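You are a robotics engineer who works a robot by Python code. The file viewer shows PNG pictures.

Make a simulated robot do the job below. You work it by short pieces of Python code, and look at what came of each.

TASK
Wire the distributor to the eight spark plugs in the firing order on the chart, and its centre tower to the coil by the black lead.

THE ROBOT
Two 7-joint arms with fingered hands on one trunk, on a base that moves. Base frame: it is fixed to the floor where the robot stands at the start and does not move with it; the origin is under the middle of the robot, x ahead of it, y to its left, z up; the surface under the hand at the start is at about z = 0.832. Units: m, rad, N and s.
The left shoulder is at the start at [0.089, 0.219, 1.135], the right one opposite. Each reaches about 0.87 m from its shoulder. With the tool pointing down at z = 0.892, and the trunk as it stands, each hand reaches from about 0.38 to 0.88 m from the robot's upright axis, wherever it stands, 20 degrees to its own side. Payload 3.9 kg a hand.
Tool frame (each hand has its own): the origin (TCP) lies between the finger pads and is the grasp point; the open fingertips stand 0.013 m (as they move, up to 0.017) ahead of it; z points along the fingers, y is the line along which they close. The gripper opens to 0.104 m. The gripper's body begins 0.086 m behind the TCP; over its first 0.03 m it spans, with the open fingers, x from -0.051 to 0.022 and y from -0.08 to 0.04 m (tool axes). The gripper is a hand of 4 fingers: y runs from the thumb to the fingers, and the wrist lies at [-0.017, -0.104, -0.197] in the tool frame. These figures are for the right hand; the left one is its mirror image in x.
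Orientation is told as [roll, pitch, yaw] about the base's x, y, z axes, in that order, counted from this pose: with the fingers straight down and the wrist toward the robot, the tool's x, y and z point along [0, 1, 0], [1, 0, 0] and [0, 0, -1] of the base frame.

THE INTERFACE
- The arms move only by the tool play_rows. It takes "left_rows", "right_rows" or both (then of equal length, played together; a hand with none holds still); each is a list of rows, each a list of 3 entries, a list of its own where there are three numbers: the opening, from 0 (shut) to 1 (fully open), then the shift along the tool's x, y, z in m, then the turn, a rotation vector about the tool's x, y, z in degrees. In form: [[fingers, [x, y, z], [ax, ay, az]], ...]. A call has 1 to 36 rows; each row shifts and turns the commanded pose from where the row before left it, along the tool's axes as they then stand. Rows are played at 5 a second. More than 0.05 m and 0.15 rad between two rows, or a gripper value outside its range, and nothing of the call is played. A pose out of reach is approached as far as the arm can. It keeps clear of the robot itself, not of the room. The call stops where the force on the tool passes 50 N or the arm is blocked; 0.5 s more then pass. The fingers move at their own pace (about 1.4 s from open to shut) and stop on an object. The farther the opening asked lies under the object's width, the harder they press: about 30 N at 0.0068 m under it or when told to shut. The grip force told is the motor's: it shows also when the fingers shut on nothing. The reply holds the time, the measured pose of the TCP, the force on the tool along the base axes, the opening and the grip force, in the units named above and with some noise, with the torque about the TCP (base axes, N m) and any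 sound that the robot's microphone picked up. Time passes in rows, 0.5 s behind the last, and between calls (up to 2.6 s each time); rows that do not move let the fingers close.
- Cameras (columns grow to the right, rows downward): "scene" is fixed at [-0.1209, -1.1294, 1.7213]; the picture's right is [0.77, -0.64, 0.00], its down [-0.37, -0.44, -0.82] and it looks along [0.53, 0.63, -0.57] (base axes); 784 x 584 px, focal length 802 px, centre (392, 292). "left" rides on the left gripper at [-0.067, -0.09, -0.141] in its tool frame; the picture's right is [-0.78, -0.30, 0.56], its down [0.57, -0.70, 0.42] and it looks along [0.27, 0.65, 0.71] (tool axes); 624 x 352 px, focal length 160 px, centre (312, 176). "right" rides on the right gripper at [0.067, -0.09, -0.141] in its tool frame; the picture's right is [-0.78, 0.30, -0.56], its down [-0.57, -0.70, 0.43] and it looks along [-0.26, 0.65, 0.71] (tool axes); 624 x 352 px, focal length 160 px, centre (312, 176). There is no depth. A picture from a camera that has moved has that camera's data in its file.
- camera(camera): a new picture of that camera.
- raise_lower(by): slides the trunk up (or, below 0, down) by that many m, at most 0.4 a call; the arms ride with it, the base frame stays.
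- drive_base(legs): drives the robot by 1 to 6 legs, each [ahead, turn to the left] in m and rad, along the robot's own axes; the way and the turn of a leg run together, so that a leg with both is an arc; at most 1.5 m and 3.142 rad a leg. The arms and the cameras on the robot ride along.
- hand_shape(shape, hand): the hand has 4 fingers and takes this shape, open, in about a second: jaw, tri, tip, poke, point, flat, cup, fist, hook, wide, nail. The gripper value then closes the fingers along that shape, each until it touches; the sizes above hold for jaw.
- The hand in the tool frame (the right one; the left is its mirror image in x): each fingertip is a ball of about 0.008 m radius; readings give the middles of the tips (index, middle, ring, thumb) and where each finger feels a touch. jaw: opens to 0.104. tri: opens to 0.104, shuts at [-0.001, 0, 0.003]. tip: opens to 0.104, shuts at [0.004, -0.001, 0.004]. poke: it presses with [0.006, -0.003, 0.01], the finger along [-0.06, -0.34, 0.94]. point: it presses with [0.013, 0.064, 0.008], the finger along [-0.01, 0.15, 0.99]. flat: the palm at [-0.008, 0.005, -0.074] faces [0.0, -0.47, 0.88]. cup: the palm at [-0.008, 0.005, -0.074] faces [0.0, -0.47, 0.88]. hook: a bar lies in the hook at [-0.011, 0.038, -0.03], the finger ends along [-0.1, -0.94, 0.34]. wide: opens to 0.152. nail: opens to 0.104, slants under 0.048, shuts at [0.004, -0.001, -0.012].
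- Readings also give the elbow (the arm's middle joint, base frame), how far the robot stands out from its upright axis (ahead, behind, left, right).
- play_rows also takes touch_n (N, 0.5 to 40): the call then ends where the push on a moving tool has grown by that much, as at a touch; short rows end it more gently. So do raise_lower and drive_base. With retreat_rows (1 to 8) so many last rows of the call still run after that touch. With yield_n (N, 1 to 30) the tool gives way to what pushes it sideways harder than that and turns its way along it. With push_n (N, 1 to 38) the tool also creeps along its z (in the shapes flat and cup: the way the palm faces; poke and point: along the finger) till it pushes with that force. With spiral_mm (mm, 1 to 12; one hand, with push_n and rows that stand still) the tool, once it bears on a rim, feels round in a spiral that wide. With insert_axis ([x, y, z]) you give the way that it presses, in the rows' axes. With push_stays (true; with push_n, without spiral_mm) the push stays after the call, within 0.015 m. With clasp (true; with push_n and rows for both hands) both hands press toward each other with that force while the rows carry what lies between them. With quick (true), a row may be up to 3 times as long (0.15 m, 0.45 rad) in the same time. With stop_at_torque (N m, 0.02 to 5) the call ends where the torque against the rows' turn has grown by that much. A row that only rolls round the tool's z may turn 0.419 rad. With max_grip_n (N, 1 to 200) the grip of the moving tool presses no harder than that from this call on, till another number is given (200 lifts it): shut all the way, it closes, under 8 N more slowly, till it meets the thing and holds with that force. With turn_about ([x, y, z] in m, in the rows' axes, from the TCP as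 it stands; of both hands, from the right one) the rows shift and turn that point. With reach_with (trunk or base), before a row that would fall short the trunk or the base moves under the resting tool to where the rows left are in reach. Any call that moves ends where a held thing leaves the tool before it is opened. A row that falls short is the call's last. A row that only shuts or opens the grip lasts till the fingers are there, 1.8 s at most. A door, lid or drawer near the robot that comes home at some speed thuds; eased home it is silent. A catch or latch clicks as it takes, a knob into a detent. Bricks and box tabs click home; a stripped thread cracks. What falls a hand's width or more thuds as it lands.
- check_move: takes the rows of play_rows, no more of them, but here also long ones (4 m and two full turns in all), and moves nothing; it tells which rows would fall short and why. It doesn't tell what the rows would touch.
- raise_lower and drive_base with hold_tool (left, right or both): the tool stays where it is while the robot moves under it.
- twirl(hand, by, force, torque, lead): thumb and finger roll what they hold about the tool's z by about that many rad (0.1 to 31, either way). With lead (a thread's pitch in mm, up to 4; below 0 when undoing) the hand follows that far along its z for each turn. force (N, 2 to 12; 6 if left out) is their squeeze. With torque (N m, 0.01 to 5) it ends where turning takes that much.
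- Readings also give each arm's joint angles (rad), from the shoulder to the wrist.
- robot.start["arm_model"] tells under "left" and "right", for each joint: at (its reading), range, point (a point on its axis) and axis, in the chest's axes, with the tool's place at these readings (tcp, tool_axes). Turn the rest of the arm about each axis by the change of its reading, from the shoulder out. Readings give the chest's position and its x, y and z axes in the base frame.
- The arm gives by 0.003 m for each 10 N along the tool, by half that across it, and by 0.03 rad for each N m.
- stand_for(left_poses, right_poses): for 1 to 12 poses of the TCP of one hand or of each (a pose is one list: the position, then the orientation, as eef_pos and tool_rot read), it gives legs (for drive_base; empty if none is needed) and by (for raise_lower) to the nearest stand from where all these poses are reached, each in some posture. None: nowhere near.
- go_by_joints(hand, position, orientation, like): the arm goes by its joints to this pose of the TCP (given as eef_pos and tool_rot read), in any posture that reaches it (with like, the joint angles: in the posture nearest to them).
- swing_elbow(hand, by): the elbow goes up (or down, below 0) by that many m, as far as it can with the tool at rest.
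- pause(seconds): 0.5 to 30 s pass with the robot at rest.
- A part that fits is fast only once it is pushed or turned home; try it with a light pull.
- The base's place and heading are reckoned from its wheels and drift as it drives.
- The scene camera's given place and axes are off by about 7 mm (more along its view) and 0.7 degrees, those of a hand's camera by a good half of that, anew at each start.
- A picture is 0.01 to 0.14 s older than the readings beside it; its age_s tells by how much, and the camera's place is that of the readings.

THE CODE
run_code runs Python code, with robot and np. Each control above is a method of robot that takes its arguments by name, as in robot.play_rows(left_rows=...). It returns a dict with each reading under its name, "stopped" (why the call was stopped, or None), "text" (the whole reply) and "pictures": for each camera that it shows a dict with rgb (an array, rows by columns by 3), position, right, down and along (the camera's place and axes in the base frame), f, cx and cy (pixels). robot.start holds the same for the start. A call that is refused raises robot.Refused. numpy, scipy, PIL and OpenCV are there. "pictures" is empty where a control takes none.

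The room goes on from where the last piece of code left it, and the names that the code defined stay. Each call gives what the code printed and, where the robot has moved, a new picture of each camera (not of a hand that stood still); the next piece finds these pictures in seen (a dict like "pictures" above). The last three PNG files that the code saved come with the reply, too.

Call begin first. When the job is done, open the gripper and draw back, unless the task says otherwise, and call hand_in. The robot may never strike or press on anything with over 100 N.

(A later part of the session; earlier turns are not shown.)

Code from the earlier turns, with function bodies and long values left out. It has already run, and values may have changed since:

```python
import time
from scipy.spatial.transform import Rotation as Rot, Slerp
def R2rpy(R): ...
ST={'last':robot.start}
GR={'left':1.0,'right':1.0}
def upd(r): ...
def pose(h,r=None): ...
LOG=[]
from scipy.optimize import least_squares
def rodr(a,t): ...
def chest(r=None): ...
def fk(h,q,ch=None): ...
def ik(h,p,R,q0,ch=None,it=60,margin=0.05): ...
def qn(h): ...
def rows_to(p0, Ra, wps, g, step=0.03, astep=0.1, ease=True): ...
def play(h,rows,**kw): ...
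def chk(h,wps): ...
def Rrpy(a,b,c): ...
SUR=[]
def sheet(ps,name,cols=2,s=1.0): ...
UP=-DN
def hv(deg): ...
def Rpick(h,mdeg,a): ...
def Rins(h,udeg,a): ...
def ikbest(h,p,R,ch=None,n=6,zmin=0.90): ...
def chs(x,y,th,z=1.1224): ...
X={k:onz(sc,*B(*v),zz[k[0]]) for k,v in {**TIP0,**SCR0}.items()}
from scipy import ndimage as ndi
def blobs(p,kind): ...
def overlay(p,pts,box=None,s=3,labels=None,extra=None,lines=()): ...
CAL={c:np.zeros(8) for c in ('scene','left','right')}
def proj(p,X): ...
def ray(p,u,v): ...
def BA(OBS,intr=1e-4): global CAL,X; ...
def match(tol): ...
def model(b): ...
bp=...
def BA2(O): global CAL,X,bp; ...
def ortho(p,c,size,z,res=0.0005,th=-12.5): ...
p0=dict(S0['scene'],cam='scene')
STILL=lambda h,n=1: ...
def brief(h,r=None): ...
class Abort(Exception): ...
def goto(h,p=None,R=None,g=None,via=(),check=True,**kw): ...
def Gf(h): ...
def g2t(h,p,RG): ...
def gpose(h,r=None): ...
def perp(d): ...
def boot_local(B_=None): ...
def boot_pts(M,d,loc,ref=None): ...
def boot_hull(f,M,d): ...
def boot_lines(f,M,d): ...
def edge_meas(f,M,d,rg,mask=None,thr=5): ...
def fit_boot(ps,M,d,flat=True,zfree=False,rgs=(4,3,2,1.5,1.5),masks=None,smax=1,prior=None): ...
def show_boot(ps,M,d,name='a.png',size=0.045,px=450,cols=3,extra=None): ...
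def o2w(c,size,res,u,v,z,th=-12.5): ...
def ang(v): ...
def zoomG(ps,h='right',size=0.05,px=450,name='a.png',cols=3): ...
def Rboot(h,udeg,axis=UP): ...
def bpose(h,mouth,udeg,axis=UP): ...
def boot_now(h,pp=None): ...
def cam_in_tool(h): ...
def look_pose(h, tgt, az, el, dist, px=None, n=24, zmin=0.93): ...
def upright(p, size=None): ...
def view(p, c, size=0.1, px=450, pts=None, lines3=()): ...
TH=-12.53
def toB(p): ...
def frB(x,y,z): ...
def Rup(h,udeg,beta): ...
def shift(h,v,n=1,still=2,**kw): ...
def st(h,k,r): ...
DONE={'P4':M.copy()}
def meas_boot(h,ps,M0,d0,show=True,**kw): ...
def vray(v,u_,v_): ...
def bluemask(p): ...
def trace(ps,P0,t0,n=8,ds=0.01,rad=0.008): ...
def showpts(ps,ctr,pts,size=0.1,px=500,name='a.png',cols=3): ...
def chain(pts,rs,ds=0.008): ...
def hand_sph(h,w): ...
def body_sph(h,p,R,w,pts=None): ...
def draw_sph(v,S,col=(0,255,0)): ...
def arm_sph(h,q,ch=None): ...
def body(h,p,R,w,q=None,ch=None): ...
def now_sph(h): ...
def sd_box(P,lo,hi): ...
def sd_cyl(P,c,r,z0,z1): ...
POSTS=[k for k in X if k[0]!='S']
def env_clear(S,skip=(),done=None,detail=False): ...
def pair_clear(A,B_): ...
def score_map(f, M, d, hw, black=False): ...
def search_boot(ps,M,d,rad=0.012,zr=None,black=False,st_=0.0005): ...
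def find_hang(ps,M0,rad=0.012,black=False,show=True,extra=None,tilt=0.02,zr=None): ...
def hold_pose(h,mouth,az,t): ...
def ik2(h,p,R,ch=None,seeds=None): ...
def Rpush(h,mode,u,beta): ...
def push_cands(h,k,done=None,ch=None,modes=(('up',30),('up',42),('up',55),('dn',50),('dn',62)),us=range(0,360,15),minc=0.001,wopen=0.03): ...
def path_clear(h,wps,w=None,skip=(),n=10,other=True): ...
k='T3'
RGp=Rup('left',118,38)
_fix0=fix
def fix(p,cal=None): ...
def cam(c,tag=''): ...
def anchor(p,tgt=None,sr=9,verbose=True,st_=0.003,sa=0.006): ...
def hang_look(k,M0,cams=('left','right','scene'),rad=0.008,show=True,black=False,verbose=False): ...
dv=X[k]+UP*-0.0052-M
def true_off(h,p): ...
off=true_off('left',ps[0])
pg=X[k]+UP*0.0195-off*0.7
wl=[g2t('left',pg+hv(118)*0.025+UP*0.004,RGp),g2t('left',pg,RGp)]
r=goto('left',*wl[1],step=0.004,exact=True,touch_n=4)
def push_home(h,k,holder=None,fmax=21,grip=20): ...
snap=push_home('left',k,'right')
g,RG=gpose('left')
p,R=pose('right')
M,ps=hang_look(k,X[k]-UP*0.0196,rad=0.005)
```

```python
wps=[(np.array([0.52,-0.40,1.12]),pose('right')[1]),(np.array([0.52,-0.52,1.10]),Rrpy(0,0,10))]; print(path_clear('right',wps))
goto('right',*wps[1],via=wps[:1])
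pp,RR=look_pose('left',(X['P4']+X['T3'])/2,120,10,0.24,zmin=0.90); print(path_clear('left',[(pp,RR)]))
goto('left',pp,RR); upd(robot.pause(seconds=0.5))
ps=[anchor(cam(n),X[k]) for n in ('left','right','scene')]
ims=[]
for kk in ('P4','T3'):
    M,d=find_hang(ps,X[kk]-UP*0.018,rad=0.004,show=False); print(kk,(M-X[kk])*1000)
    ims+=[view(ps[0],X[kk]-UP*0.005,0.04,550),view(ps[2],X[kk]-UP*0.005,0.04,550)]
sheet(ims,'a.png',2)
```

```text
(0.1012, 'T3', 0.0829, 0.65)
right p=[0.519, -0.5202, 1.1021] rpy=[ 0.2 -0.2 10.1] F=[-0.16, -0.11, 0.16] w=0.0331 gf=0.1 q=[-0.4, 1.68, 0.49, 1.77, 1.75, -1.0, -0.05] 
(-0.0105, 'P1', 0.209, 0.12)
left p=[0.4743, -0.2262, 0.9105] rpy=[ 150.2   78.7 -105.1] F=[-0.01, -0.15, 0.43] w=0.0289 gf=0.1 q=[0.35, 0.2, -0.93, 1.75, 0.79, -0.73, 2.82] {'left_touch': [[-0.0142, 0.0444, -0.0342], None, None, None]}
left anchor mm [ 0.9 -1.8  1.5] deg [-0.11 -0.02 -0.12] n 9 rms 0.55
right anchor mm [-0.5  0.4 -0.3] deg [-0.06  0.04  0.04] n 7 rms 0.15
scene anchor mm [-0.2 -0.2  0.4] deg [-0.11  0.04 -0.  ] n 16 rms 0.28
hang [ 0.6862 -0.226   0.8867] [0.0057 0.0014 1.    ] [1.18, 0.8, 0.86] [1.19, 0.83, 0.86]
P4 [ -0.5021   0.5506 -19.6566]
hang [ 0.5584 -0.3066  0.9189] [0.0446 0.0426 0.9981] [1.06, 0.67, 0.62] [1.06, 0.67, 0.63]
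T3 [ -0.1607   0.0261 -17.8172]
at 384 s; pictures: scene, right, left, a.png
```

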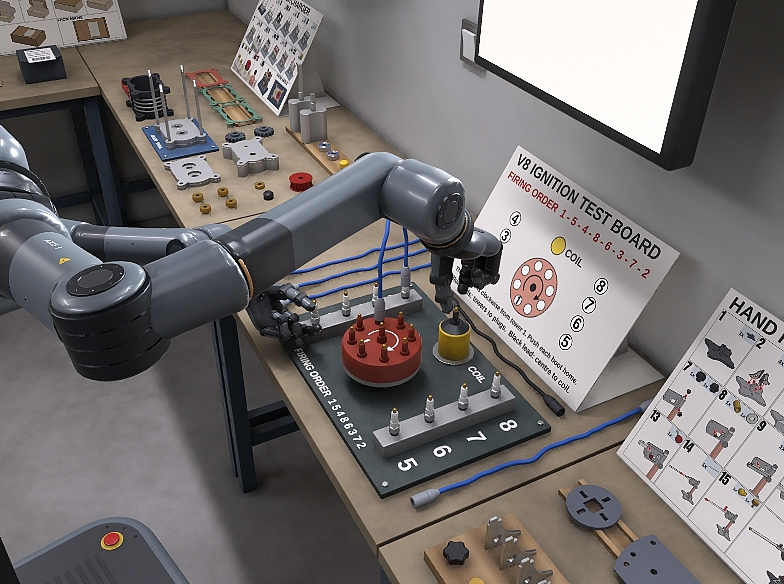

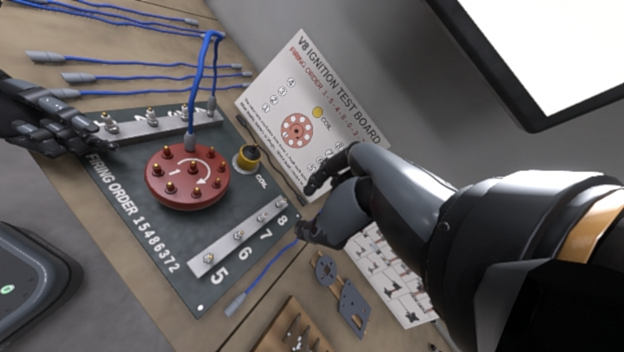

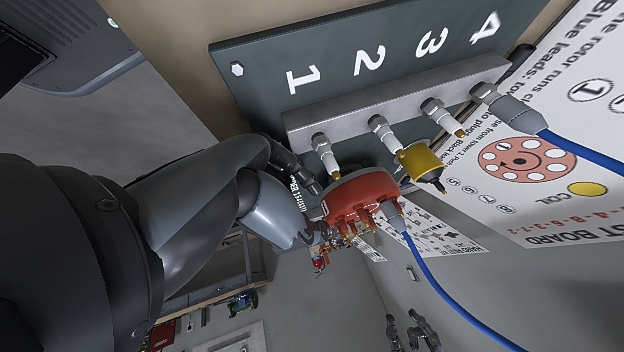

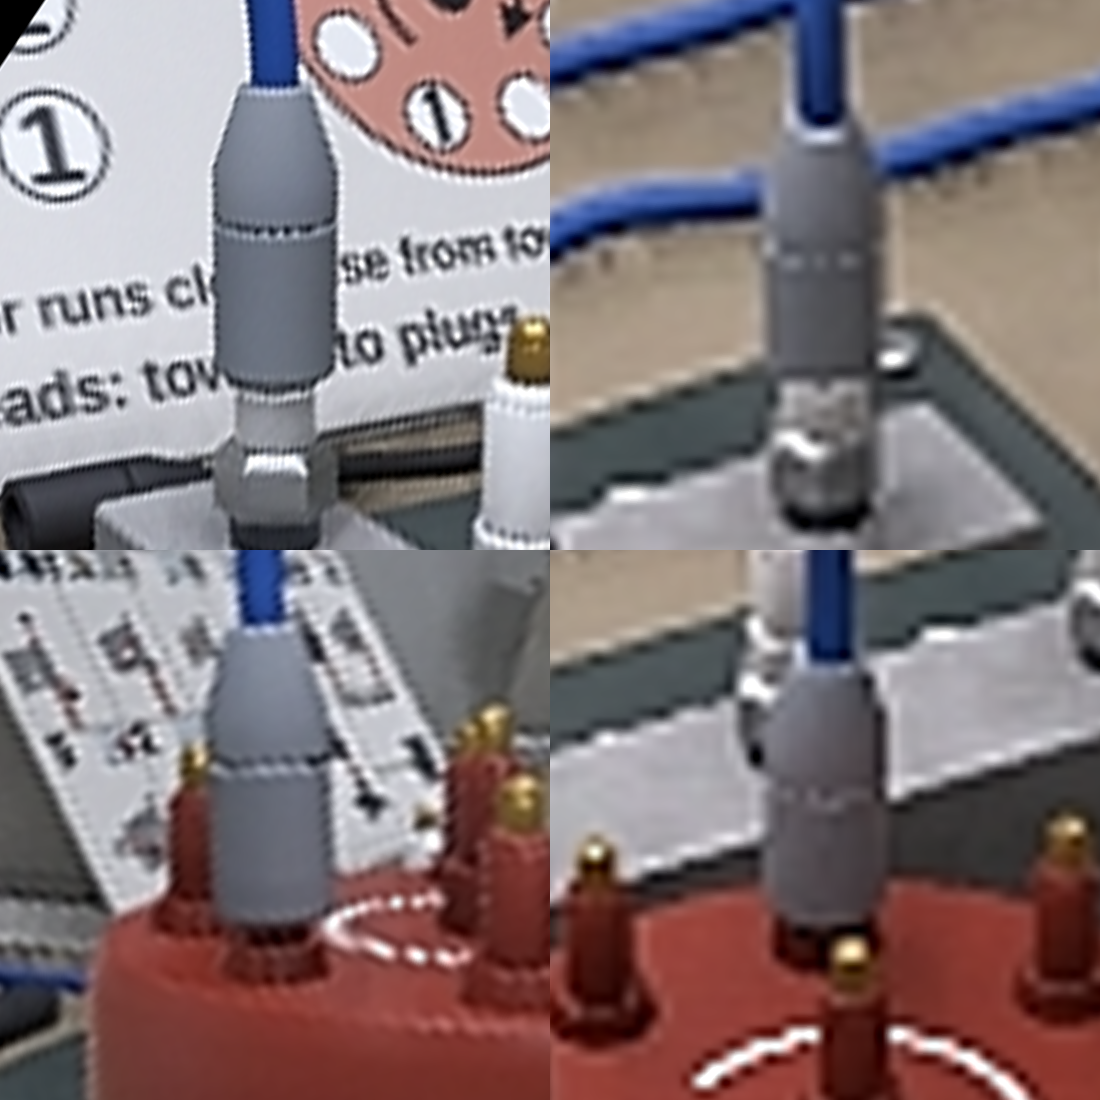

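```python
def mv(h,wps,skip=(),minc=0.003,minp=0.004,g=None,w=None,**kw):
    wps=[(np.array(p,float),R) for p,R in wps]
    if g is not None and w is None: w=max(ST['last'][h+'_grip_width'],0.104*g)
    pc=path_clear(h,wps,skip=skip,w=w)
    if pc[0]<minc or pc[2]<minp: print('NOT CLEAR',pc); raise Abort('clearance')
    kw.setdefault('quiet',True); r=goto(h,*wps[-1],via=wps[:-1],g=g,**kw)
    bad=r['stopped'] or any('out of reach' in kk for kk in r)
    if bad: brief(h); raise Abort('stopped')
    if r.get('heard'): print('HEARD',r['heard'])
    return r
p,R=pose('left'); print(env_clear(now_sph('left')))
goto('left',p+[-0.025,0.0,0.012],R,step=0.005)
goto('left',p+[-0.03,0.02,0.10],R,step=0.015)
# refit hand-eye with all anchored pictures
AP=[q for q in LOG if q['cam']!='scene' and q['id']>=60]
for q in AP:
    q.setdefault('done',['P4'] if q['id']>=70 else []); anchor(q,verbose=False)
seen_=set(); AP2=[]
for q in AP:
    key=(q['cam'],)+tuple((q[q['cam']+'_pose'][0]*300).round())
    if 'corr' in q and len(q['match'][0])>=3 and key not in seen_: seen_.add(key); AP2.append(q)
for q in SUR:
    if q['cam']!='scene': q['done']=[]; anchor(q,verbose=False); AP2.append(q)
print(len(AP2))
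def BA3(AP2):
    names_=POSTS; obs=[]
    for q in AP2:
        P,uv=q['match']; obs.append((q,[min(names_,key=lambda n:np.linalg.norm(X[n]-p_)) for p_ in P],uv))
    def un(x): return {'left':np.r_[x[:7],0],'right':np.r_[x[7:14],0]},model(np.r_[x[14:27],bp[13:]]),x[27:].reshape(-1,3)
    def res(x,pr=True):
        cal,Mo,T=un(x); out=[]
        for (q,ks,uv),t in zip(obs,T): out.append(((proj(_fix0(q,cal),np.array([Mo[n] for n in ks])-t)-uv)/0.35).ravel())
        if pr: out+=[T.ravel()/0.0008]+[cal[h][:7]/np.r_[0.004,0.004,0.008,[0.007]*3,0.003] for h in cal]
        return np.concatenate(out)
    s=least_squares(res,np.r_[CAL['left'][:7],CAL['right'][:7],bp[:13],np.zeros(3*len(obs))],loss='soft_l1',x_scale=0.003,max_nfev=15)
    cal,Mo,T=un(s.x); print('rms',np.sqrt((res(s.x,False)**2).mean())*0.35,cal,s.x[14:27]-bp[:13])
    for (q,_,_),t in zip(obs,T): print(q['id'],q['cam'][0],(t*1000).round(1),end='; ')
    return cal,s.x[14:27]
cal,bpn=BA3(AP2)
```

```text
(np.float64(-0.0036209325476438906), 'rail-0.1')
left p=[0.4493, -0.226, 0.922] rpy=[ 150.4   78.6 -104.9] F=[0.33, -0.07, -0.29] w=0.0294 gf=0.0 q=[0.3, 0.21, -0.96, 1.84, 0.7, -0.75, 2.88] 
left p=[0.4437, -0.2078, 1.0106] rpy=[ 150.2   78.7 -105.5] F=[0.19, -0.02, 0.46] w=0.0294 gf=0.0 q=[0.29, 0.19, -0.86, 2.07, 0.68, -1.01, 2.96] 
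39
rms 0.2599003142360831 {'left': array([-0.0016,  0.0007,  0.0064, -0.0001,  0.0007,  0.0045, -0.0008,  0.    ]), 'right': array([ 0.0034, -0.0036, -0.009 , -0.0017, -0.0054, -0.0039, -0.0008,  0.    ])} [ 0.0002  0.001   0.0041 -0.0002  0.0014 -0.0002 -0.0001  0.0002 -0.     -0.0005 -0.     -0.0003 -0.0003]
61 l [ 0.8  0.1 -0.2]; 65 l [ 0.2  0.  -0.5]; 91 l [ 0.6 -0.1 -0. ]; 93 l [ 0.  -0.7 -1.2]; 95 l [-0.6 -0.5 -0.8]; 97 l [ 1.3  0.5 -0.1]; 99 l [-0.4 -1.3 -0.1]; 101 l [ 0.3 -0.  -0.3]; 103 l [-0.2  0.8 -1. ]; 110 r [0.3 0.7 0.4]; 116 r [-0.5  0.4 -0.5]; 118 l [-0.5 -0.2 -0.3]; 121 r [ 0.8 -0.5  1.2]; 124 r [ 0.2 -0.  -0.7]; 126 r [ 0.3  0.9 -0.7]; 128 l [-0.8 -1.6  0.3]; 129 r [-0.1  0.7  0.6]; 132 r [ 0.4  0.8 -0. ]; 135 r [0.8 0.8 0.4]; 138 r [-0.3 -0.6  0.6]; 140 l [-0.3  0.5 -1.7]; 143 l [-0.2 -0.7 -0.1]; 144 r [ 0.3  0.5 -0.2]; 146 l [-1.3 -0.3  0.9]; 147 r [-0.  -0.1  0.8]; 149 l [ 0.8 -0.   0.2]; 150 r [-0.6  0.3 -0.1]; 9 r [-0.4  0.2 -0.7]; 10 r [-0.3  1.9 -0.1]; 11 r [-0.6 -0.1 -0.9]; 12 r [-1.2  0.8 -0.1]; 13 r [0.3 0.1 0.6]; 14 r [ 0.3 -0.4  0.4]; 16 l [-0.1 -0.4  0.3]; 17 l [0.9 0.1 0.3]; 18 l [ 0.7 -0.   1.2]; 19 l [-0.3 -0.8  1.4]; 20 l [-0.4 -1.5  0. ]; 21 l [ 0.1 -0.5  0.7];
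at 388 s; pictures: scene, left
```

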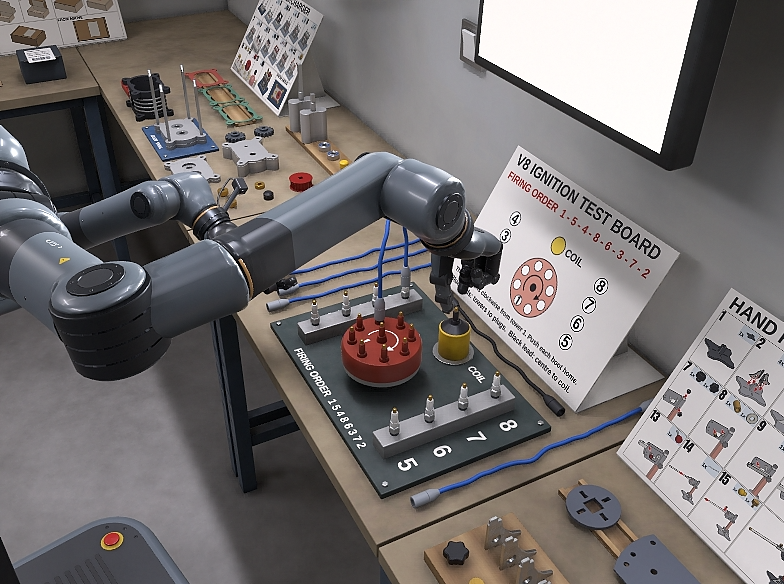

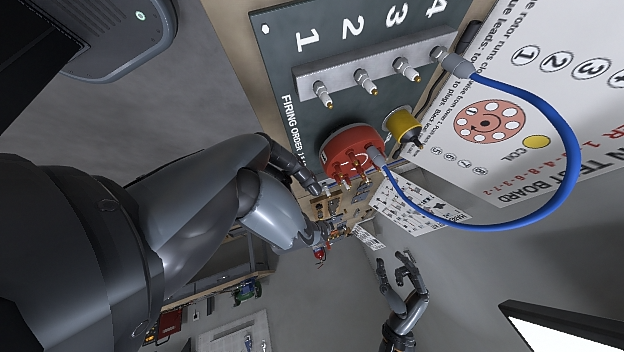

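```python
CAL['left'],CAL['right']=cal['left'],cal['right']; bp[:13]=bpn; X=model(bp)
qs=SUR[6]; qs.pop('corr',None); qs['done']=[]; anchor(qs); P,uv=qs['match']; qs.pop('corr')
c0=CAL['scene'].copy()
s=least_squares(lambda x:np.r_[((proj(_fix0(qs,{'scene':np.r_[x,0,0]}),P)-uv)/0.3).ravel(),(x-c0[:6])/0.003],c0[:6]); CAL['scene']=np.r_[s.x,0,0]; print(CAL['scene'])
CT={}
for h in ('left','right'):
    q=[q for q in LOG if q['cam']==h][-1]; f=_fix0(q); pp,RR=q[h+'_pose']; CT[h]=(RR.T@(f['position']-pp),RR.T@np.c_[f['right'],f['down'],f['along']])
k='T3'
mv('left',[g2t('left',X[k]+hv(118)*0.12+UP*0.09,RGp),g2t('left',X[k]+hv(118)*0.03+UP*0.014,RGp)],skip=(k,),g=0.29,exact=True)
pl=anchor(cam('left'),X[k])
mv('left',[g2t('left',X[k]+UP*0.008,RGp)],skip=(k,),step=0.004,exact=True,touch_n=4)
GR['left']=0.0; r=play('left',STILL('left',4),max_grip_n=20); print(r['left_grip_width'],r.get('left_touch'),r.get('left_mean force'))
z0=gpose('left')[0][2]
for i in range(9):
    r=shift('left',[0,0,-0.0025 if i<3 else -0.0015],2,3); F=np.array(r['left_mean force']); print(round((z0-gpose('left')[0][2])*1000,1),F,r['left_grip_width'],r.get('heard'))
    if F[2]>17: break
shift('left',[0,0,0.009],3,3); brief('left')
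GR['left']=0.28; play('left',STILL('left',2))
g,RG=gpose('left'); mv('left',[g2t('left',g+hv(118)*0.025+UP*0.01,RG),g2t('left',g+hv(118)*0.07+UP*0.04,RG)],skip=(k,),step=0.01,minc=0)
M,ps=hang_look(k,X[k]-UP*0.019,rad=0.004,verbose=True); DONE[k]=M
```

```text
scene anchor mm [ 0.3  1.5 -0.3] deg [-0.14  0.06  0.2 ] n 18 rms 0.2
[ 0.0028 -0.0079 -0.0049 -0.0099  0.0053 -0.0133  0.      0.    ]
NOT CLEAR (0.0019, 'T2', 0.1709, 0.12)
Traceback (most recent call last):
  File "code63", line 10, in <module>
    mv('left',[g2t('left',X[k]+hv(118)*0.12+UP*0.09,RGp),g2t('left',X[k]+hv(118)*0.03+UP*0.014,RGp)],skip=(k,),g=0.29,exact=True)
    ~~^^^^^^^^^^^^^^^^^^^^^^^^^^^^^^^^^^^^^^^^^^^^^^^^^^^^^^^^^^^^^^^^^^^^^^^^^^^^^^^^^^^^^^^^^^^^^^^^^^^^^^^^^^^^^^^^^^^^^^^^^^^
  File "code62", line 6, in mv
    if pc[0]<minc or pc[2]<minp: print('NOT CLEAR',pc); raise Abort('clearance')
                                                        ^^^^^^^^^^^^^^^^^^^^^^^^
Abort: clearance
at 388 s; pictures: none, as the robot has not moved
```

```python
mv('left',[g2t('left',X[k]+hv(118)*0.12+UP*0.09,RGp),g2t('left',X[k]+hv(118)*0.03+UP*0.022,RGp)],skip=(k,),g=0.29,exact=True)
pl=anchor(cam('left'),X[k])
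mv('left',[g2t('left',X[k]+UP*0.014,RGp),g2t('left',X[k]+UP*0.008,RGp)],skip=(k,),step=0.004,exact=True,touch_n=4)
GR['left']=0.0; r=play('left',STILL('left',4),max_grip_n=20); print(r['left_grip_width'],r.get('left_touch'),r.get('left_mean force'))
z0=gpose('left')[0][2]
for i in range(9):
    r=shift('left',[0,0,-0.0025 if i<3 else -0.0015],2,3); F=np.array(r['left_mean force']); print(round((z0-gpose('left')[0][2])*1000,1),F,r['left_grip_width'],r.get('heard'))
    if F[2]>17: break
shift('left',[0,0,0.009],3,3); brief('left')
GR['left']=0.28; play('left',STILL('left',2))
g,RG=gpose('left'); goto('left',*g2t('left',g+hv(118)*0.07+UP*0.05,RG),via=[g2t('left',g+hv(118)*0.01+UP*0.014,RG)],step=0.01)
M,ps=hang_look(k,X[k]-UP*0.019,rad=0.004,verbose=True); DONE[k]=M
```

```text
left anchor mm [ 0.3 -1.5 -0. ] deg [-0.03 -0.05  0.14] n 10 rms 0.11
0.0143 [[-0.0068, 0.0103, 0.0025], None, None, [-0.0006, -0.006, 0.0034]] [0.24, -0.51, -0.04]
1.1 [-0.24 -1.84  3.68] 0.0147 None
1.6 [ 0.86 -1.84  8.09] 0.0148 None
1.5 [ 0.72 -0.53 11.22] 0.0148 None
3.6 [ 0.38 -0.92 12.51] 0.0148 None
4.0 [ 0.68 -1.59 15.13] 0.0151 None
3.6 [ 2.03 -2.63 17.49] 0.0151 None
left p=[0.5536, -0.3018, 0.945] rpy=[-37.4   8.5  38.7] F=[1.19, -2.15, 2.73] w=0.0148 gf=20.0 q=[1.5, -0.12, -1.64, 1.17, 0.71, -1.26, 2.82] {'left_touch': [[-0.0071, 0.0097, 0.0031], None, None, [-0.0009, -0.0066, 0.0021]]}
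left p=[0.5208, -0.2406, 0.9919] rpy=[-37.2   8.7  38.7] F=[-0.24, 0.35, -0.29] w=0.0324 gf=0.0 q=[1.49, 0.17, -1.57, 1.64, 0.66, -1.45, 2.88] 
left anchor mm [-0.8 -0.7  0.8] deg [-0.03 -0.08 -0.  ] n 12 rms 0.18
right anchor mm [-0.6  0.1  0. ] deg [0.01 0.03 0.04] n 8 rms 0.19
scene anchor mm [ 0.2  0.2 -0.3] deg [-0.01  0.08  0.02] n 15 rms 0.19
hang [ 0.5583 -0.3057  0.9175] [-0.0029  0.0489  0.9988] [0.94, 0.61, 0.57] [0.94, 0.61, 0.57]
  rel mm [ -0.2  -0.1 -19. ]
at 414 s; pictures: scene, left, a.png
```

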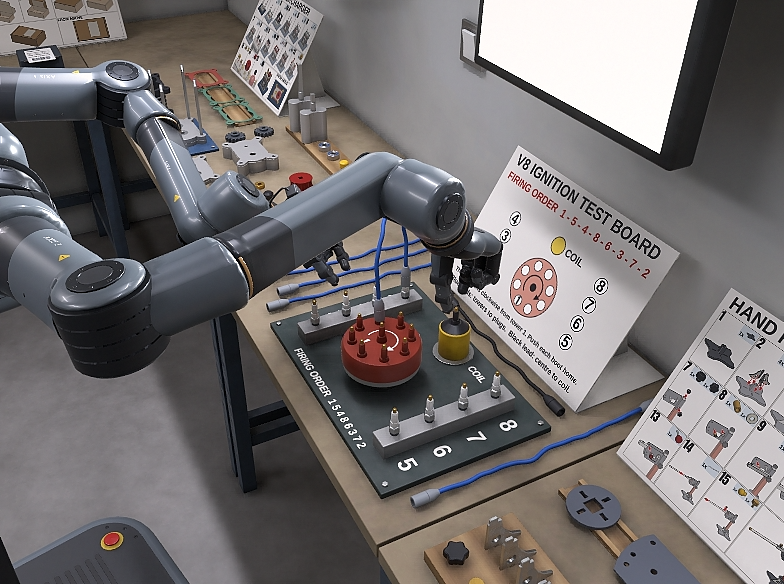

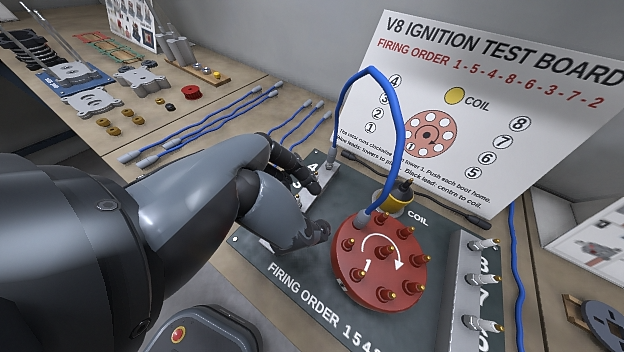

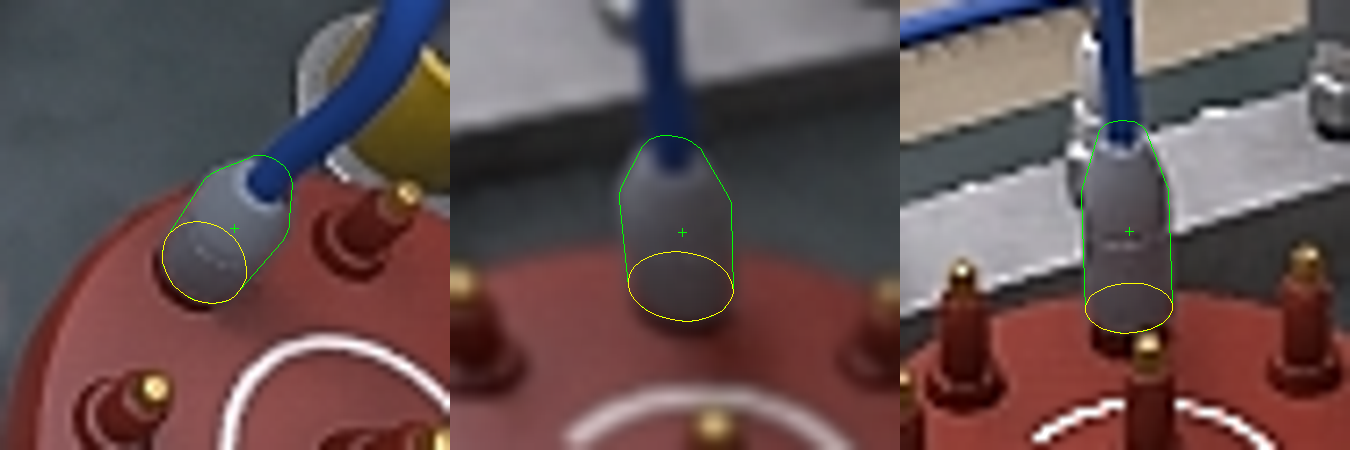

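```python
from scipy.optimize import minimize
def arch(k1,k2,Lc=0.375,n=30):
    A=X[k1]+UP*0.0225; B_=X[k2]+UP*0.0225; e=(B_-A)*[1,1,0]; D=np.linalg.norm(e); e/=D; H=B_[2]-A[2]; ds=Lc/n
    def full(t): return np.r_[np.pi/2,t,-np.pi/2]
    E=lambda t:(np.diff(full(t))**2*np.r_[2,np.ones(n-1),2]).sum()
    s=minimize(E,np.linspace(np.pi/2,-np.pi/2,n+2)[1:-1],constraints=dict(type='eq',fun=lambda t:np.array([np.cos(t).sum()*ds-D,np.sin(t).sum()*ds-H])*30),method='SLSQP',options=dict(maxiter=300))
    return A+np.r_[0,np.cumsum(np.cos(s.x))*ds][:,None]*e+np.r_[0,np.cumsum(np.sin(s.x))*ds][:,None]*UP
A1=arch('T3','P4'); print(A1[:,2].max())
pl2=LOG[-3]
mv('left',[(np.array([0.50,-0.10,1.08]),Rrpy(-30,-10,0))],step=0.02)
ps=[anchor(cam(n),X['T3']) for n in ('left','right','scene')]
Ct,s_=trace(ps,X['T3']+UP*0.0225,UP,n=40); print(s_); print(Ct[::4])
showpts(ps,A1.mean(0),A1,0.15,600);
```

```text
1.0917213306075635
left anchor mm [0.8 0.2 0.5] deg [-0.02 -0.11 -0.13] n 9 rms 0.26
right anchor mm [-0.6  0.6  0. ] deg [-0.06  0.04  0.05] n 8 rms 0.18
scene anchor mm [0.1 0.1 0.1] deg [ 0.02  0.1  -0.01] n 15 rms 0.19
[0.93, 0.91, 0.89, 0.94, 0.89, 0.94, 0.94, 0.91, 0.95, 0.92, 0.93, 0.91, 0.9, 0.9, 0.73, 0.62, 0.61, 0.59, 0.6, 0.59, 0.58, 0.56, 0.57, 0.58, 0.57, 0.5, 0.47, 0.47, 0.49, 0.51, 0.78, 0.84, 0.74, 0.89, 0.79, 0.83, 0.88, 0.72, 0.3, 0.32]
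[[ 0.5585 -0.3056  0.959 ]
 [ 0.5545 -0.304   0.9984]
 [ 0.5588 -0.2995  1.0373]
 [ 0.5777 -0.289   1.0704]
 [ 0.6046 -0.2671  1.0888]
 [ 0.6385 -0.2486  1.0861]
 [ 0.6663 -0.2321  1.0659]
 [ 0.6797 -0.2188  1.0316]
 [ 0.6877 -0.2171  0.9928]
 [ 0.6864 -0.2229  0.9537]
 [ 0.6958 -0.2144  0.9203]]
at 417 s; pictures: scene, left, a.png
```

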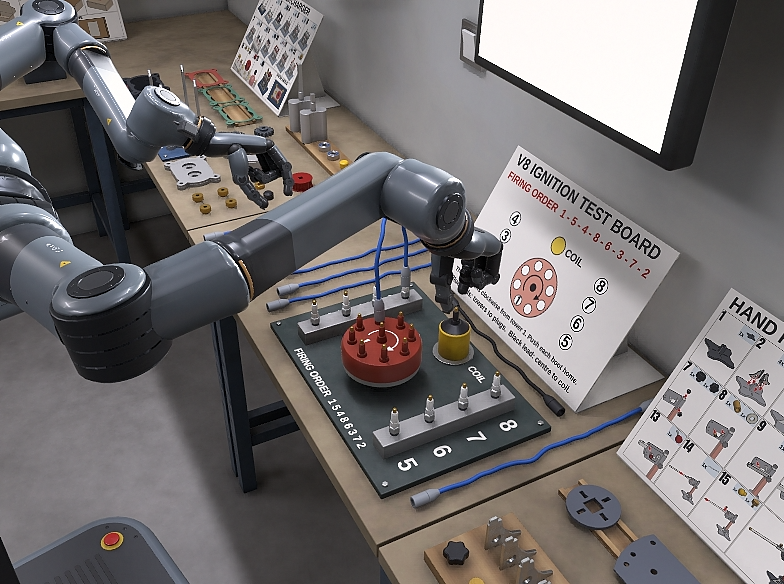

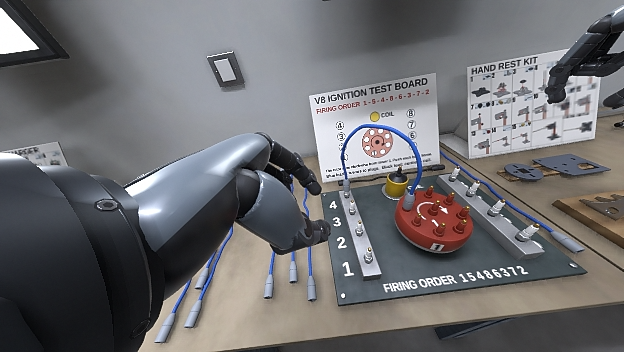

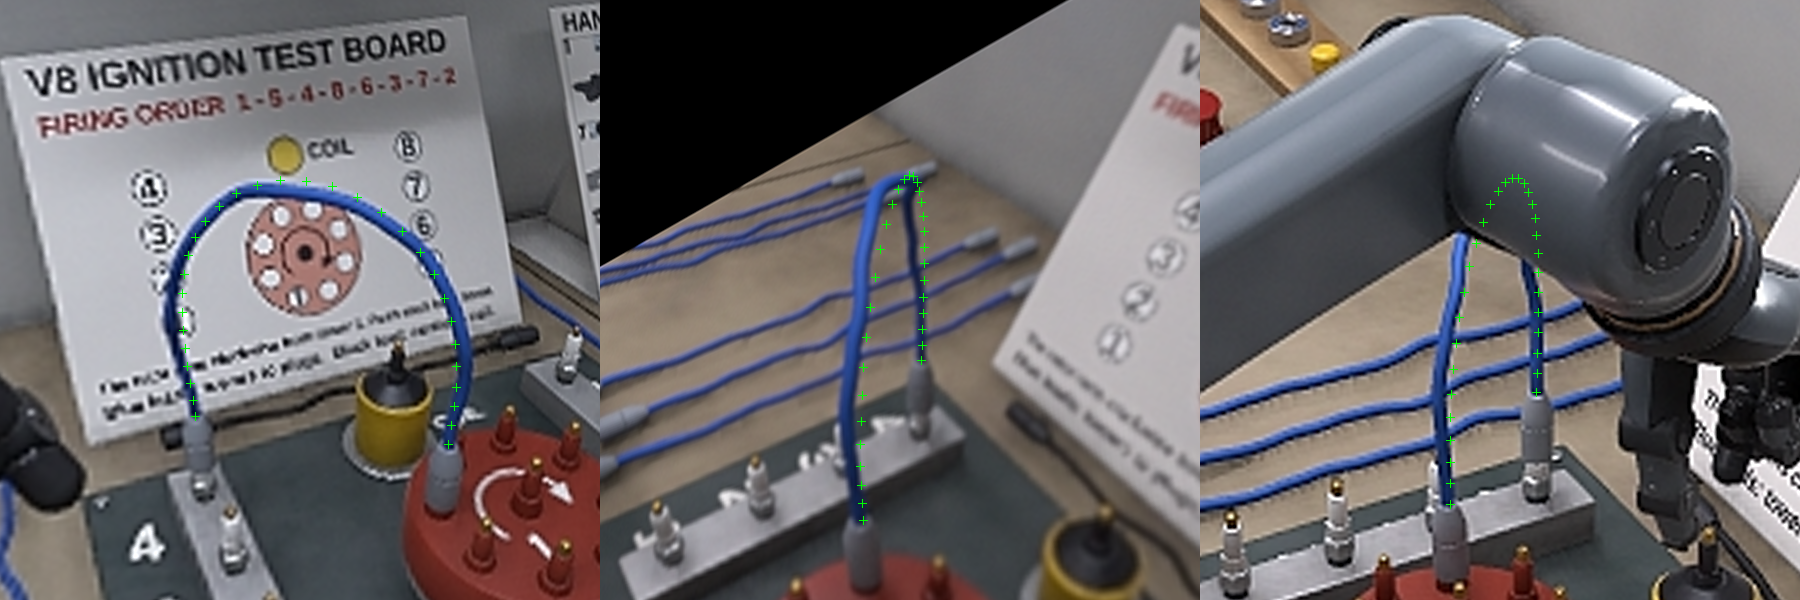

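```python
LEADS=[('T3','P4'),('T1','P1'),('T2','P5'),('T4','P8'),('T5','P6'),('T6','P3'),('T7','P7'),('T8','P2'),('C','K')]
def mk_arches(): return {l:arch(*l,Lc=0.285 if l[0]=='C' else 0.375,n=30) for l in LEADS}
AR=mk_arches()
def dense(C_,m=2): t=np.linspace(0,len(C_)-1,(len(C_)-1)*m+1); return np.c_[[np.interp(t,np.arange(len(C_)),C_[:,i]) for i in range(3)]].T
def cab_clear(S,C_): return (np.linalg.norm(S[:,None,:3]-C_[None],axis=2).min(1)-S[:,3]-0.0035).min()
def boot_clear(S,k):
    z=X[k][2]; return (np.minimum(sd_cyl(S[:,:3],X[k],0.009,0.85,z+0.011),sd_cyl(S[:,:3],X[k],0.006,0.85,z+0.026))-S[:,3]).min()
def sweep(h,k,RG,u):
    return np.vstack([body(h,*g2t(h,X[k]+dv,RG),w) for dv,w in ((UP*0.0195,0.028),(UP*0.0045,0.016),(UP*0.007,0.026),(UP*0.025+hv(u)*0.02,0.028),(UP*0.035+hv(u)*0.045,0.028))])
def all_cands(k,ch,hands=('left','right'),modes=(('up',25),('up',33),('up',42),('up',52),('dn',50),('dn',60)),du=10):
    out=[]; ARd={l:dense(AR[l]) for l in LEADS}
    for h in hands:
        for mode,beta in modes:
            qprev=None
            for ub in range(0,360,du):
                u=ub+TH; RG=Rpush(h,mode,u,beta); S=sweep(h,k,RG,u); ec=env_clear(S,skip=(k,),done={})
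                if ec[0]<0.002: continue
                seeds=([qprev] if qprev is not None else [])+SEEDS[h]
                mg,q=ik2(h,*g2t(h,X[k]+UP*0.01,RG),ch,seeds)
                if mg<0.12: continue
                qprev=q; A=arm_sph(h,q,ch); ca=env_clear(A,done={})
                if ca[0]<0.015: continue
                SA=np.vstack([S,A]); S0=body(h,*g2t(h,X[k]+UP*0.0195,RG),0.028)
                out.append(dict(h=h,mode=mode,beta=beta,ub=ub,mg=mg,q=q,ec=ec,
                    bc={l:min(boot_clear(SA,kk) for kk in l if kk!=k) for l in LEADS},ac={l:cab_clear(SA,ARd[l]) for l in LEADS},
                    vc=cab_clear(S0,X[k]+UP*np.arange(0.04,0.3,0.006)[:,None])))
    return out
SEEDS={'left':[np.array([1.0,0.5,-0.9,1.6,0.6,-1.2,1.2]),np.array([0.6,1.0,-0.5,1.8,1.8,-1.3,-0.8])],'right':[np.array([1.0,0.5,-0.9,1.6,0.6,-1.2,1.2]),np.array([0.6,1.0,-0.5,1.8,1.8,-1.3,-0.8])]}
CH=(frB(0.04,-0.223,1.24),Rot.from_euler('z',TH,degrees=True).as_matrix())
t0=time.time(); CAND={k:all_cands(k,CH) for l in LEADS[1:] for k in l}; print(time.time()-t0,{k:len(v) for k,v in CAND.items()})
def cscore(c,done,own=None,detail=False):
    rigid=min([c['ec'][0]]+[c['bc'][l] for l in done]); soft=min([c['ac'][l] for l in done]+[1]); ownc=c['vc'] if own is None else c['ac'][own]
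    s=min(rigid,0.012,(soft+0.012)*0.6,(ownc+0.012)*0.6)-(0.004 if c['mode']=='dn' else 0)-0.01*max(0,0.3-c['mg'])
    return (s,rigid,soft,ownc) if detail else s
def hang_clear(k,done): 
    L_=np.c_[X[k]+UP*np.arange(0.03,0.3,0.006)[:,None],np.full(45,0.0035)]; return min([cab_clear(L_,dense(AR[l])) for l in done]+[1])
from functools import lru_cache
@lru_cache(None)
def lead_best(l,done):
    best=None
    for h in ('left','right'):
        cs=[max([c for c in CAND[k] if c['h']==h],key=lambda c:cscore(c,done,own),default=None) for k,own in ((l[0],None),(l[1],None))]
        if None in cs: continue
        s=min(cscore(cs[0],done),cscore(cs[1],done),min(hang_clear(l[0],done),hang_clear(l[1],done))*0.6+0.002)
        if best is None or s>best[0]: best=(s,h,cs)
    return best
@lru_cache(None)
def dp(done):
    if len(done)==9: return (0,())
    out=[]
    for l in LEADS:
        if l in done: continue
        b_=lead_best(l,done); nx=dp(tuple(sorted(done+(l,)))); out.append((np.exp(-b_[0]/0.003)+nx[0],(l,)+nx[1]))
    return min(out)
def show_plan(order,done):
    for l in order:
        s,h,cs=lead_best(l,done)
        print(l,h,round(s*1000,1),[(c['mode'],c['beta'],c['ub'],round(float(c['mg']),2),(np.array(cscore(c,done,None,True))[1:]*1000).round().tolist()) for c in cs],'hang',[round(hang_clear(kk,done)*1000) for kk in l]); done=tuple(sorted(done+(l,)))
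sol=dp((LEADS[0],)); print(sol[0]); show_plan(sol[1],(LEADS[0],))
```

```text
125.12952065467834 {'T1': 181, 'P1': 249, 'T2': 174, 'P5': 233, 'T4': 122, 'P8': 127, 'T5': 125, 'P6': 183, 'T6': 143, 'P3': 163, 'T7': 169, 'P7': 158, 'T8': 185, 'P2': 192, 'C': 215, 'K': 163}
1.547394567721905
('T4', 'P8') right 11.3 [('up', 33, 310, 0.91, [11.0, 27.0, 14.0]), ('up', 25, 200, 0.35, [17.0, 54.0, 14.0])] hang [30, 215]
('C', 'K') left 12.0 [('up', 25, 190, 0.36, [14.0, 20.0, 14.0]), ('up', 25, 30, 0.49, [21.0, 15.0, 14.0])] hang [41, 71]
('T5', 'P6') right 7.3 [('up', 33, 270, 0.63, [8.0, 13.0, 14.0]), ('up', 25, 210, 0.33, [21.0, 78.0, 14.0])] hang [9, 102]
('T6', 'P3') right 8.3 [('up', 25, 230, 0.33, [9.0, 3.0, 14.0]), ('up', 33, 210, 0.16, [16.0, 14.0, 14.0])] hang [11, 35]
('T2', 'P5') right 10.5 [('up', 25, 180, 0.31, [10.0, 16.0, 14.0]), ('up', 25, 160, 0.43, [36.0, 17.0, 14.0])] hang [30, 52]
('T1', 'P1') right 9.2 [('up', 33, 230, 0.25, [10.0, 15.0, 14.0]), ('up', 25, 250, 0.37, [23.0, 21.0, 14.0])] hang [14, 105]
('T7', 'P7') right 7.8 [('up', 33, 180, 0.5, [8.0, 3.0, 14.0]), ('up', 42, 270, 0.7, [13.0, 14.0, 14.0])] hang [10, 47]
('T8', 'P2') left -0.6 [('up', 52, 200, 0.32, [-1.0, 4.0, 15.0]), ('up', 42, 90, 0.47, [13.0, 14.0, 14.0])] hang [7, 52]
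at 417 s; pictures: none, as the robot has not moved
```

```python
ORDER=list(sol[1]); ARCHES={LEADS[0]:dense(AR[LEADS[0]])}
_pc=path_clear
def path_clear(h,wps,w=None,skip=(),soft=True):
    p,R=pose(h); q=qn(h); w=ST['last'][h+'_grip_width'] if w is None else w; worst=(1,''); wp=1; mg=9; ac=(1,'')
    oth=now_sph('left' if h=='right' else 'right')
    for p1,R1 in wps:
        rv=Rot.from_matrix(R.T@R1).as_rotvec(); m=int(max(2,np.linalg.norm(p1-p)/0.015,np.linalg.norm(rv)/0.12))
        for t in np.arange(1,m+1)/m:
            pp=p+(p1-p)*t; RR=R@Rot.from_rotvec(rv*t).as_matrix(); q,e,g_,_=ik(h,pp,RR,q,it=10); mg=min(mg,g_ if e<0.003 else -e)
            S=body(h,pp,RR,w,q); worst=min(worst,env_clear(S,skip)); wp=min(wp,pair_clear(S,oth))
            for l,C_ in ARCHES.items(): ac=min(ac,(cab_clear(S,C_),l[0]))
        p,R=p1,R1
    return round(float(worst[0]),4),worst[1],round(float(wp),4),round(float(mg),2),round(float(ac[0]),4),ac[1]
def mv(h,wps,skip=(),minc=0.003,minp=0.004,mina=0.0,g=None,w=None,**kw):
    wps=[(np.array(p,float),R) for p,R in wps]
    if g is not None and w is None: w=max(ST['last'][h+'_grip_width'],0.104*g)
    pc=path_clear(h,wps,skip=skip,w=w)
    if pc[0]<minc or pc[2]<minp or pc[4]<mina: print('NOT CLEAR',pc); raise Abort('clearance')
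    kw.setdefault('quiet',True); r=goto(h,*wps[-1],via=wps[:-1],g=g,**kw)
    bad=r['stopped'] or any('out of reach' in kk for kk in r)
    if bad: brief(h); raise Abort('stopped')
    if r.get('heard'): print('HEARD',r['heard'])
    return r
mv('left',[(np.array([0.55,0.20,1.16]),Rrpy(0,0,-10))],g=0.3)
mv('right',[(np.array([0.52,-0.36,1.17]),Rrpy(0,0,10))],g=0.3)
brief('left'); brief('right')
r=upd(robot.drive_base(legs=[[0,0.5],[-0.38,0]])); print(r['stopped'],r['robot x, y, heading'])
x,y,th=r['robot x, y, heading']; tg=frB(0.04,-0.223,0); hd=np.arctan2(tg[1]-y,tg[0]-x)
r=upd(robot.drive_base(legs=[[0,float(hd-th)],[float(np.hypot(tg[0]-x,tg[1]-y)),0],[0,float(np.radians(-12.3)-hd)]])); print(r['stopped'],r['robot x, y, heading'],r['chest position'])
brief('left'); brief('right')
```

```text
left p=[0.5523, 0.1994, 1.1611] rpy=[ -0.2  -0.2 -10.1] F=[-0.01, 0.02, -0.29] w=0.0337 gf=0.2 q=[1.81, 1.62, -1.57, 2.26, 1.43, -1.03, 0.95] 
right p=[0.5202, -0.3564, 1.1699] rpy=[ 0.1 -0.1 10.1] F=[-0.01, 0.3, -0.16] w=0.0331 gf=0.0 q=[-0.34, 1.84, 0.61, 2.09, 1.68, -1.07, 0.45] 
None [-0.3419, -0.179, 0.477]
None [-0.0148, -0.2205, -0.208] [-0.0126, -0.225, 1.2227]
left p=[0.5684, -0.1433, 1.1611] rpy=[  0.2   0.1 -22.2] F=[0.0, 0.6, 0.0] w=0.0337 gf=0.1 q=[1.81, 1.62, -1.57, 2.26, 1.43, -1.04, 0.95] 
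right p=[0.4219, -0.6816, 1.1712] rpy=[ 0.2 -0.2 -1.8] F=[-0.1, -0.5, -0.3] w=0.0331 gf=0.1 q=[-0.34, 1.84, 0.61, 2.09, 1.68, -1.07, 0.44]
at 431 s; pictures: scene, right, left
```

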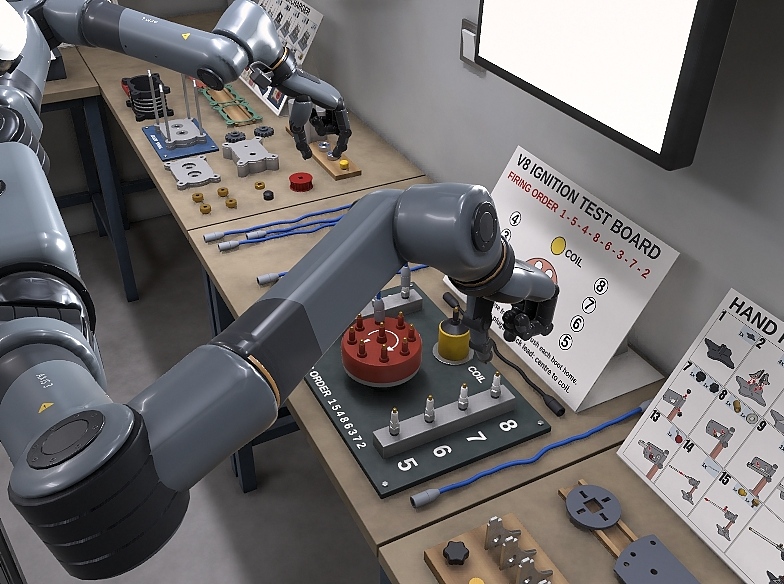

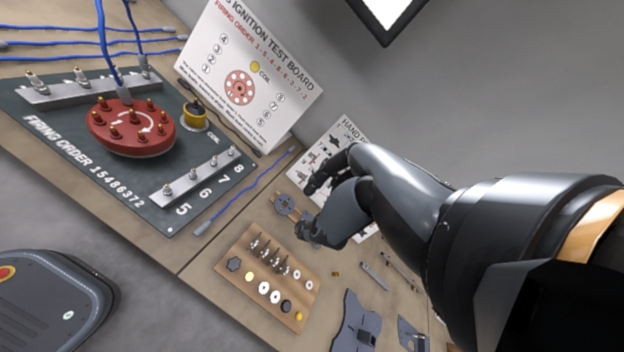

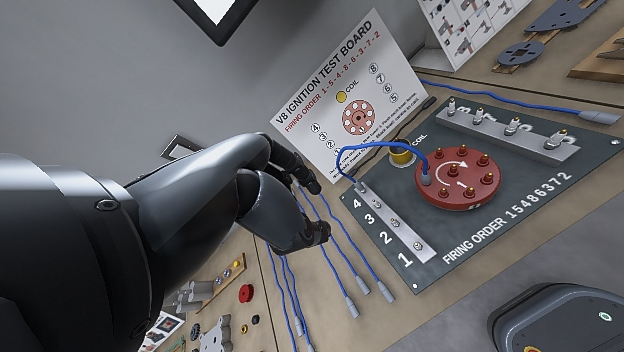

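```python
OB=np.zeros(3)
def toB(p): p=np.array(p)-OB; return np.stack([p@hv(TH),p@hv(TH+90),p[...,2]],-1)
def frB(x,y,z): return OB+x*hv(TH)+y*hv(TH+90)+z*UP
def relocate(ps,rng_=(0.02,2.0)):
    global X,bp,TH,OB,AR,ARCHES
    ks=[k for k in POSTS if k not in DONE]; P=np.array([X[k] for k in ks]); C0=X['C']*[1,1,0]
    for p in ps: p.pop('corr',None)
    fs=[fix(p) for p in ps]; bl=[blobs(p,'brass')[:,:2] for p in ps]; dts=[]
    for p,b_ in zip(ps,bl):
        m=np.ones(p['rgb'].shape[:2],bool); m[b_[:,1].astype(int),b_[:,0].astype(int)]=False; dts.append(np.exp(-(ndi.distance_transform_edt(m)/2.0)**2))
    g=np.arange(-rng_[0],rng_[0]+1e-9,0.001); G=np.stack(np.meshgrid(g,g,[0.0]),-1).reshape(-1,3); best=(-1,)
    for th in np.arange(-rng_[1],rng_[1]+1e-9,0.25):
        Q=(Rot.from_euler('z',th,degrees=True).apply(P-C0)+C0)[None]+G[:,None]; s=0
        for f,dt in zip(fs,dts): uv=proj(f,Q)-0.5; s=s+ndi.map_coordinates(dt,[uv[...,1],uv[...,0]],order=1).sum(1)
        if s.max()>best[0]: best=(s.max(),*G[s.argmax(),:2],np.radians(th))
    x=np.r_[best[1:],0]; T=lambda x,P:Rot.from_euler('z',x[2]).apply(P-C0)+C0+[x[0],x[1],x[3]]
    for tol in (3,2):
        ms=[]
        for f,b_ in zip(fs,bl): D=np.linalg.norm(b_[None]-proj(f,T(x,P))[:,None],axis=2); ms.append((D.min(1)<tol,D.argmin(1)))
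        s=least_squares(lambda x:np.concatenate([((proj(f,T(x,P[m]))-b_[j[m]])/0.5).ravel() for f,b_,(m,j) in zip(fs,bl,ms)]+[[x[3]/0.0003]]),x,loss='soft_l1',x_scale=0.003); x=s.x
    print('shift',x[[0,1,3]]*1000,np.degrees(x[2]),[int(m.sum()) for m,_ in ms],np.sqrt((s.fun**2).mean())*0.5); x[3]=0
    bp[:2]+=x[:2]; bp[2]+=x[2]; X=model(bp); TH=np.degrees(bp[2]); OB=np.zeros(3); OB=(X['C']-frB(0.5933,-0.2229,0))*[1,1,0]
    AR={l:T(x,C_) for l,C_ in AR.items()}; ARCHES={l:T(x,C_) for l,C_ in ARCHES.items()}
    # carry the scene camera along
    f=_fix0(p0); Rn=Rot.from_euler('z',x[2]).as_matrix()@np.c_[f['right'],f['down'],f['along']]; pn=T(x,f['position'][None])[0]
    Rc=np.c_[p0['right'],p0['down'],p0['along']]; U,_,Vt=np.linalg.svd(Rc); Rc=U@Vt
    CAL['scene']=np.r_[Rc.T@(pn-p0['position']),Rot.from_matrix(Rc.T@Rn).as_rotvec(),0,0]
    return lambda P:T(x,np.atleast_2d(P))
ps=[cam('left'),cam('right')]
mv('left',[(np.array([0.58,-0.06,1.10]),Rrpy(-10,0,-20))]); mv('right',[(np.array([0.50,-0.56,1.06]),Rrpy(10,0,0))]); upd(robot.pause(seconds=0.5))
ps+=[cam('left'),cam('right')]
TW=relocate(ps,(0.03,2.5))
for q in ps+[cam('scene')]: anchor(q)
print(toB(chest()[0]),TH)
sheet([overlay(q,proj(fix(q),np.array([X[k] for k in POSTS])),None,1.4) for q in ps],'a.png',2)
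```

```text
shift [-0.5374  1.882  -0.9089] -0.13706467817904475 [12, 11, 13, 11] 0.5137102120246309
left anchor mm [-0.3 -0.3 -0. ] deg [ 0.02 -0.13 -0.08] n 11 rms 0.26
right anchor mm [0.5 1.4 0.8] deg [-0.06 -0.06  0.03] n 11 rms 0.2
left anchor mm [ 0.3 -0.   1.5] deg [-0.11 -0.09  0.01] n 13 rms 0.25
right anchor mm [ 0.3  0.3 -0.4] deg [-0.04  0.    0.07] n 11 rms 0.23
scene anchor mm [ 0.5  0.3 -0.3] deg [ 0.1  -0.01 -0.08] n 12 rms 0.16
[ 0.0362 -0.2222  1.2231] -12.431983067850489
at 435 s; pictures: scene, right, left, a.png
```

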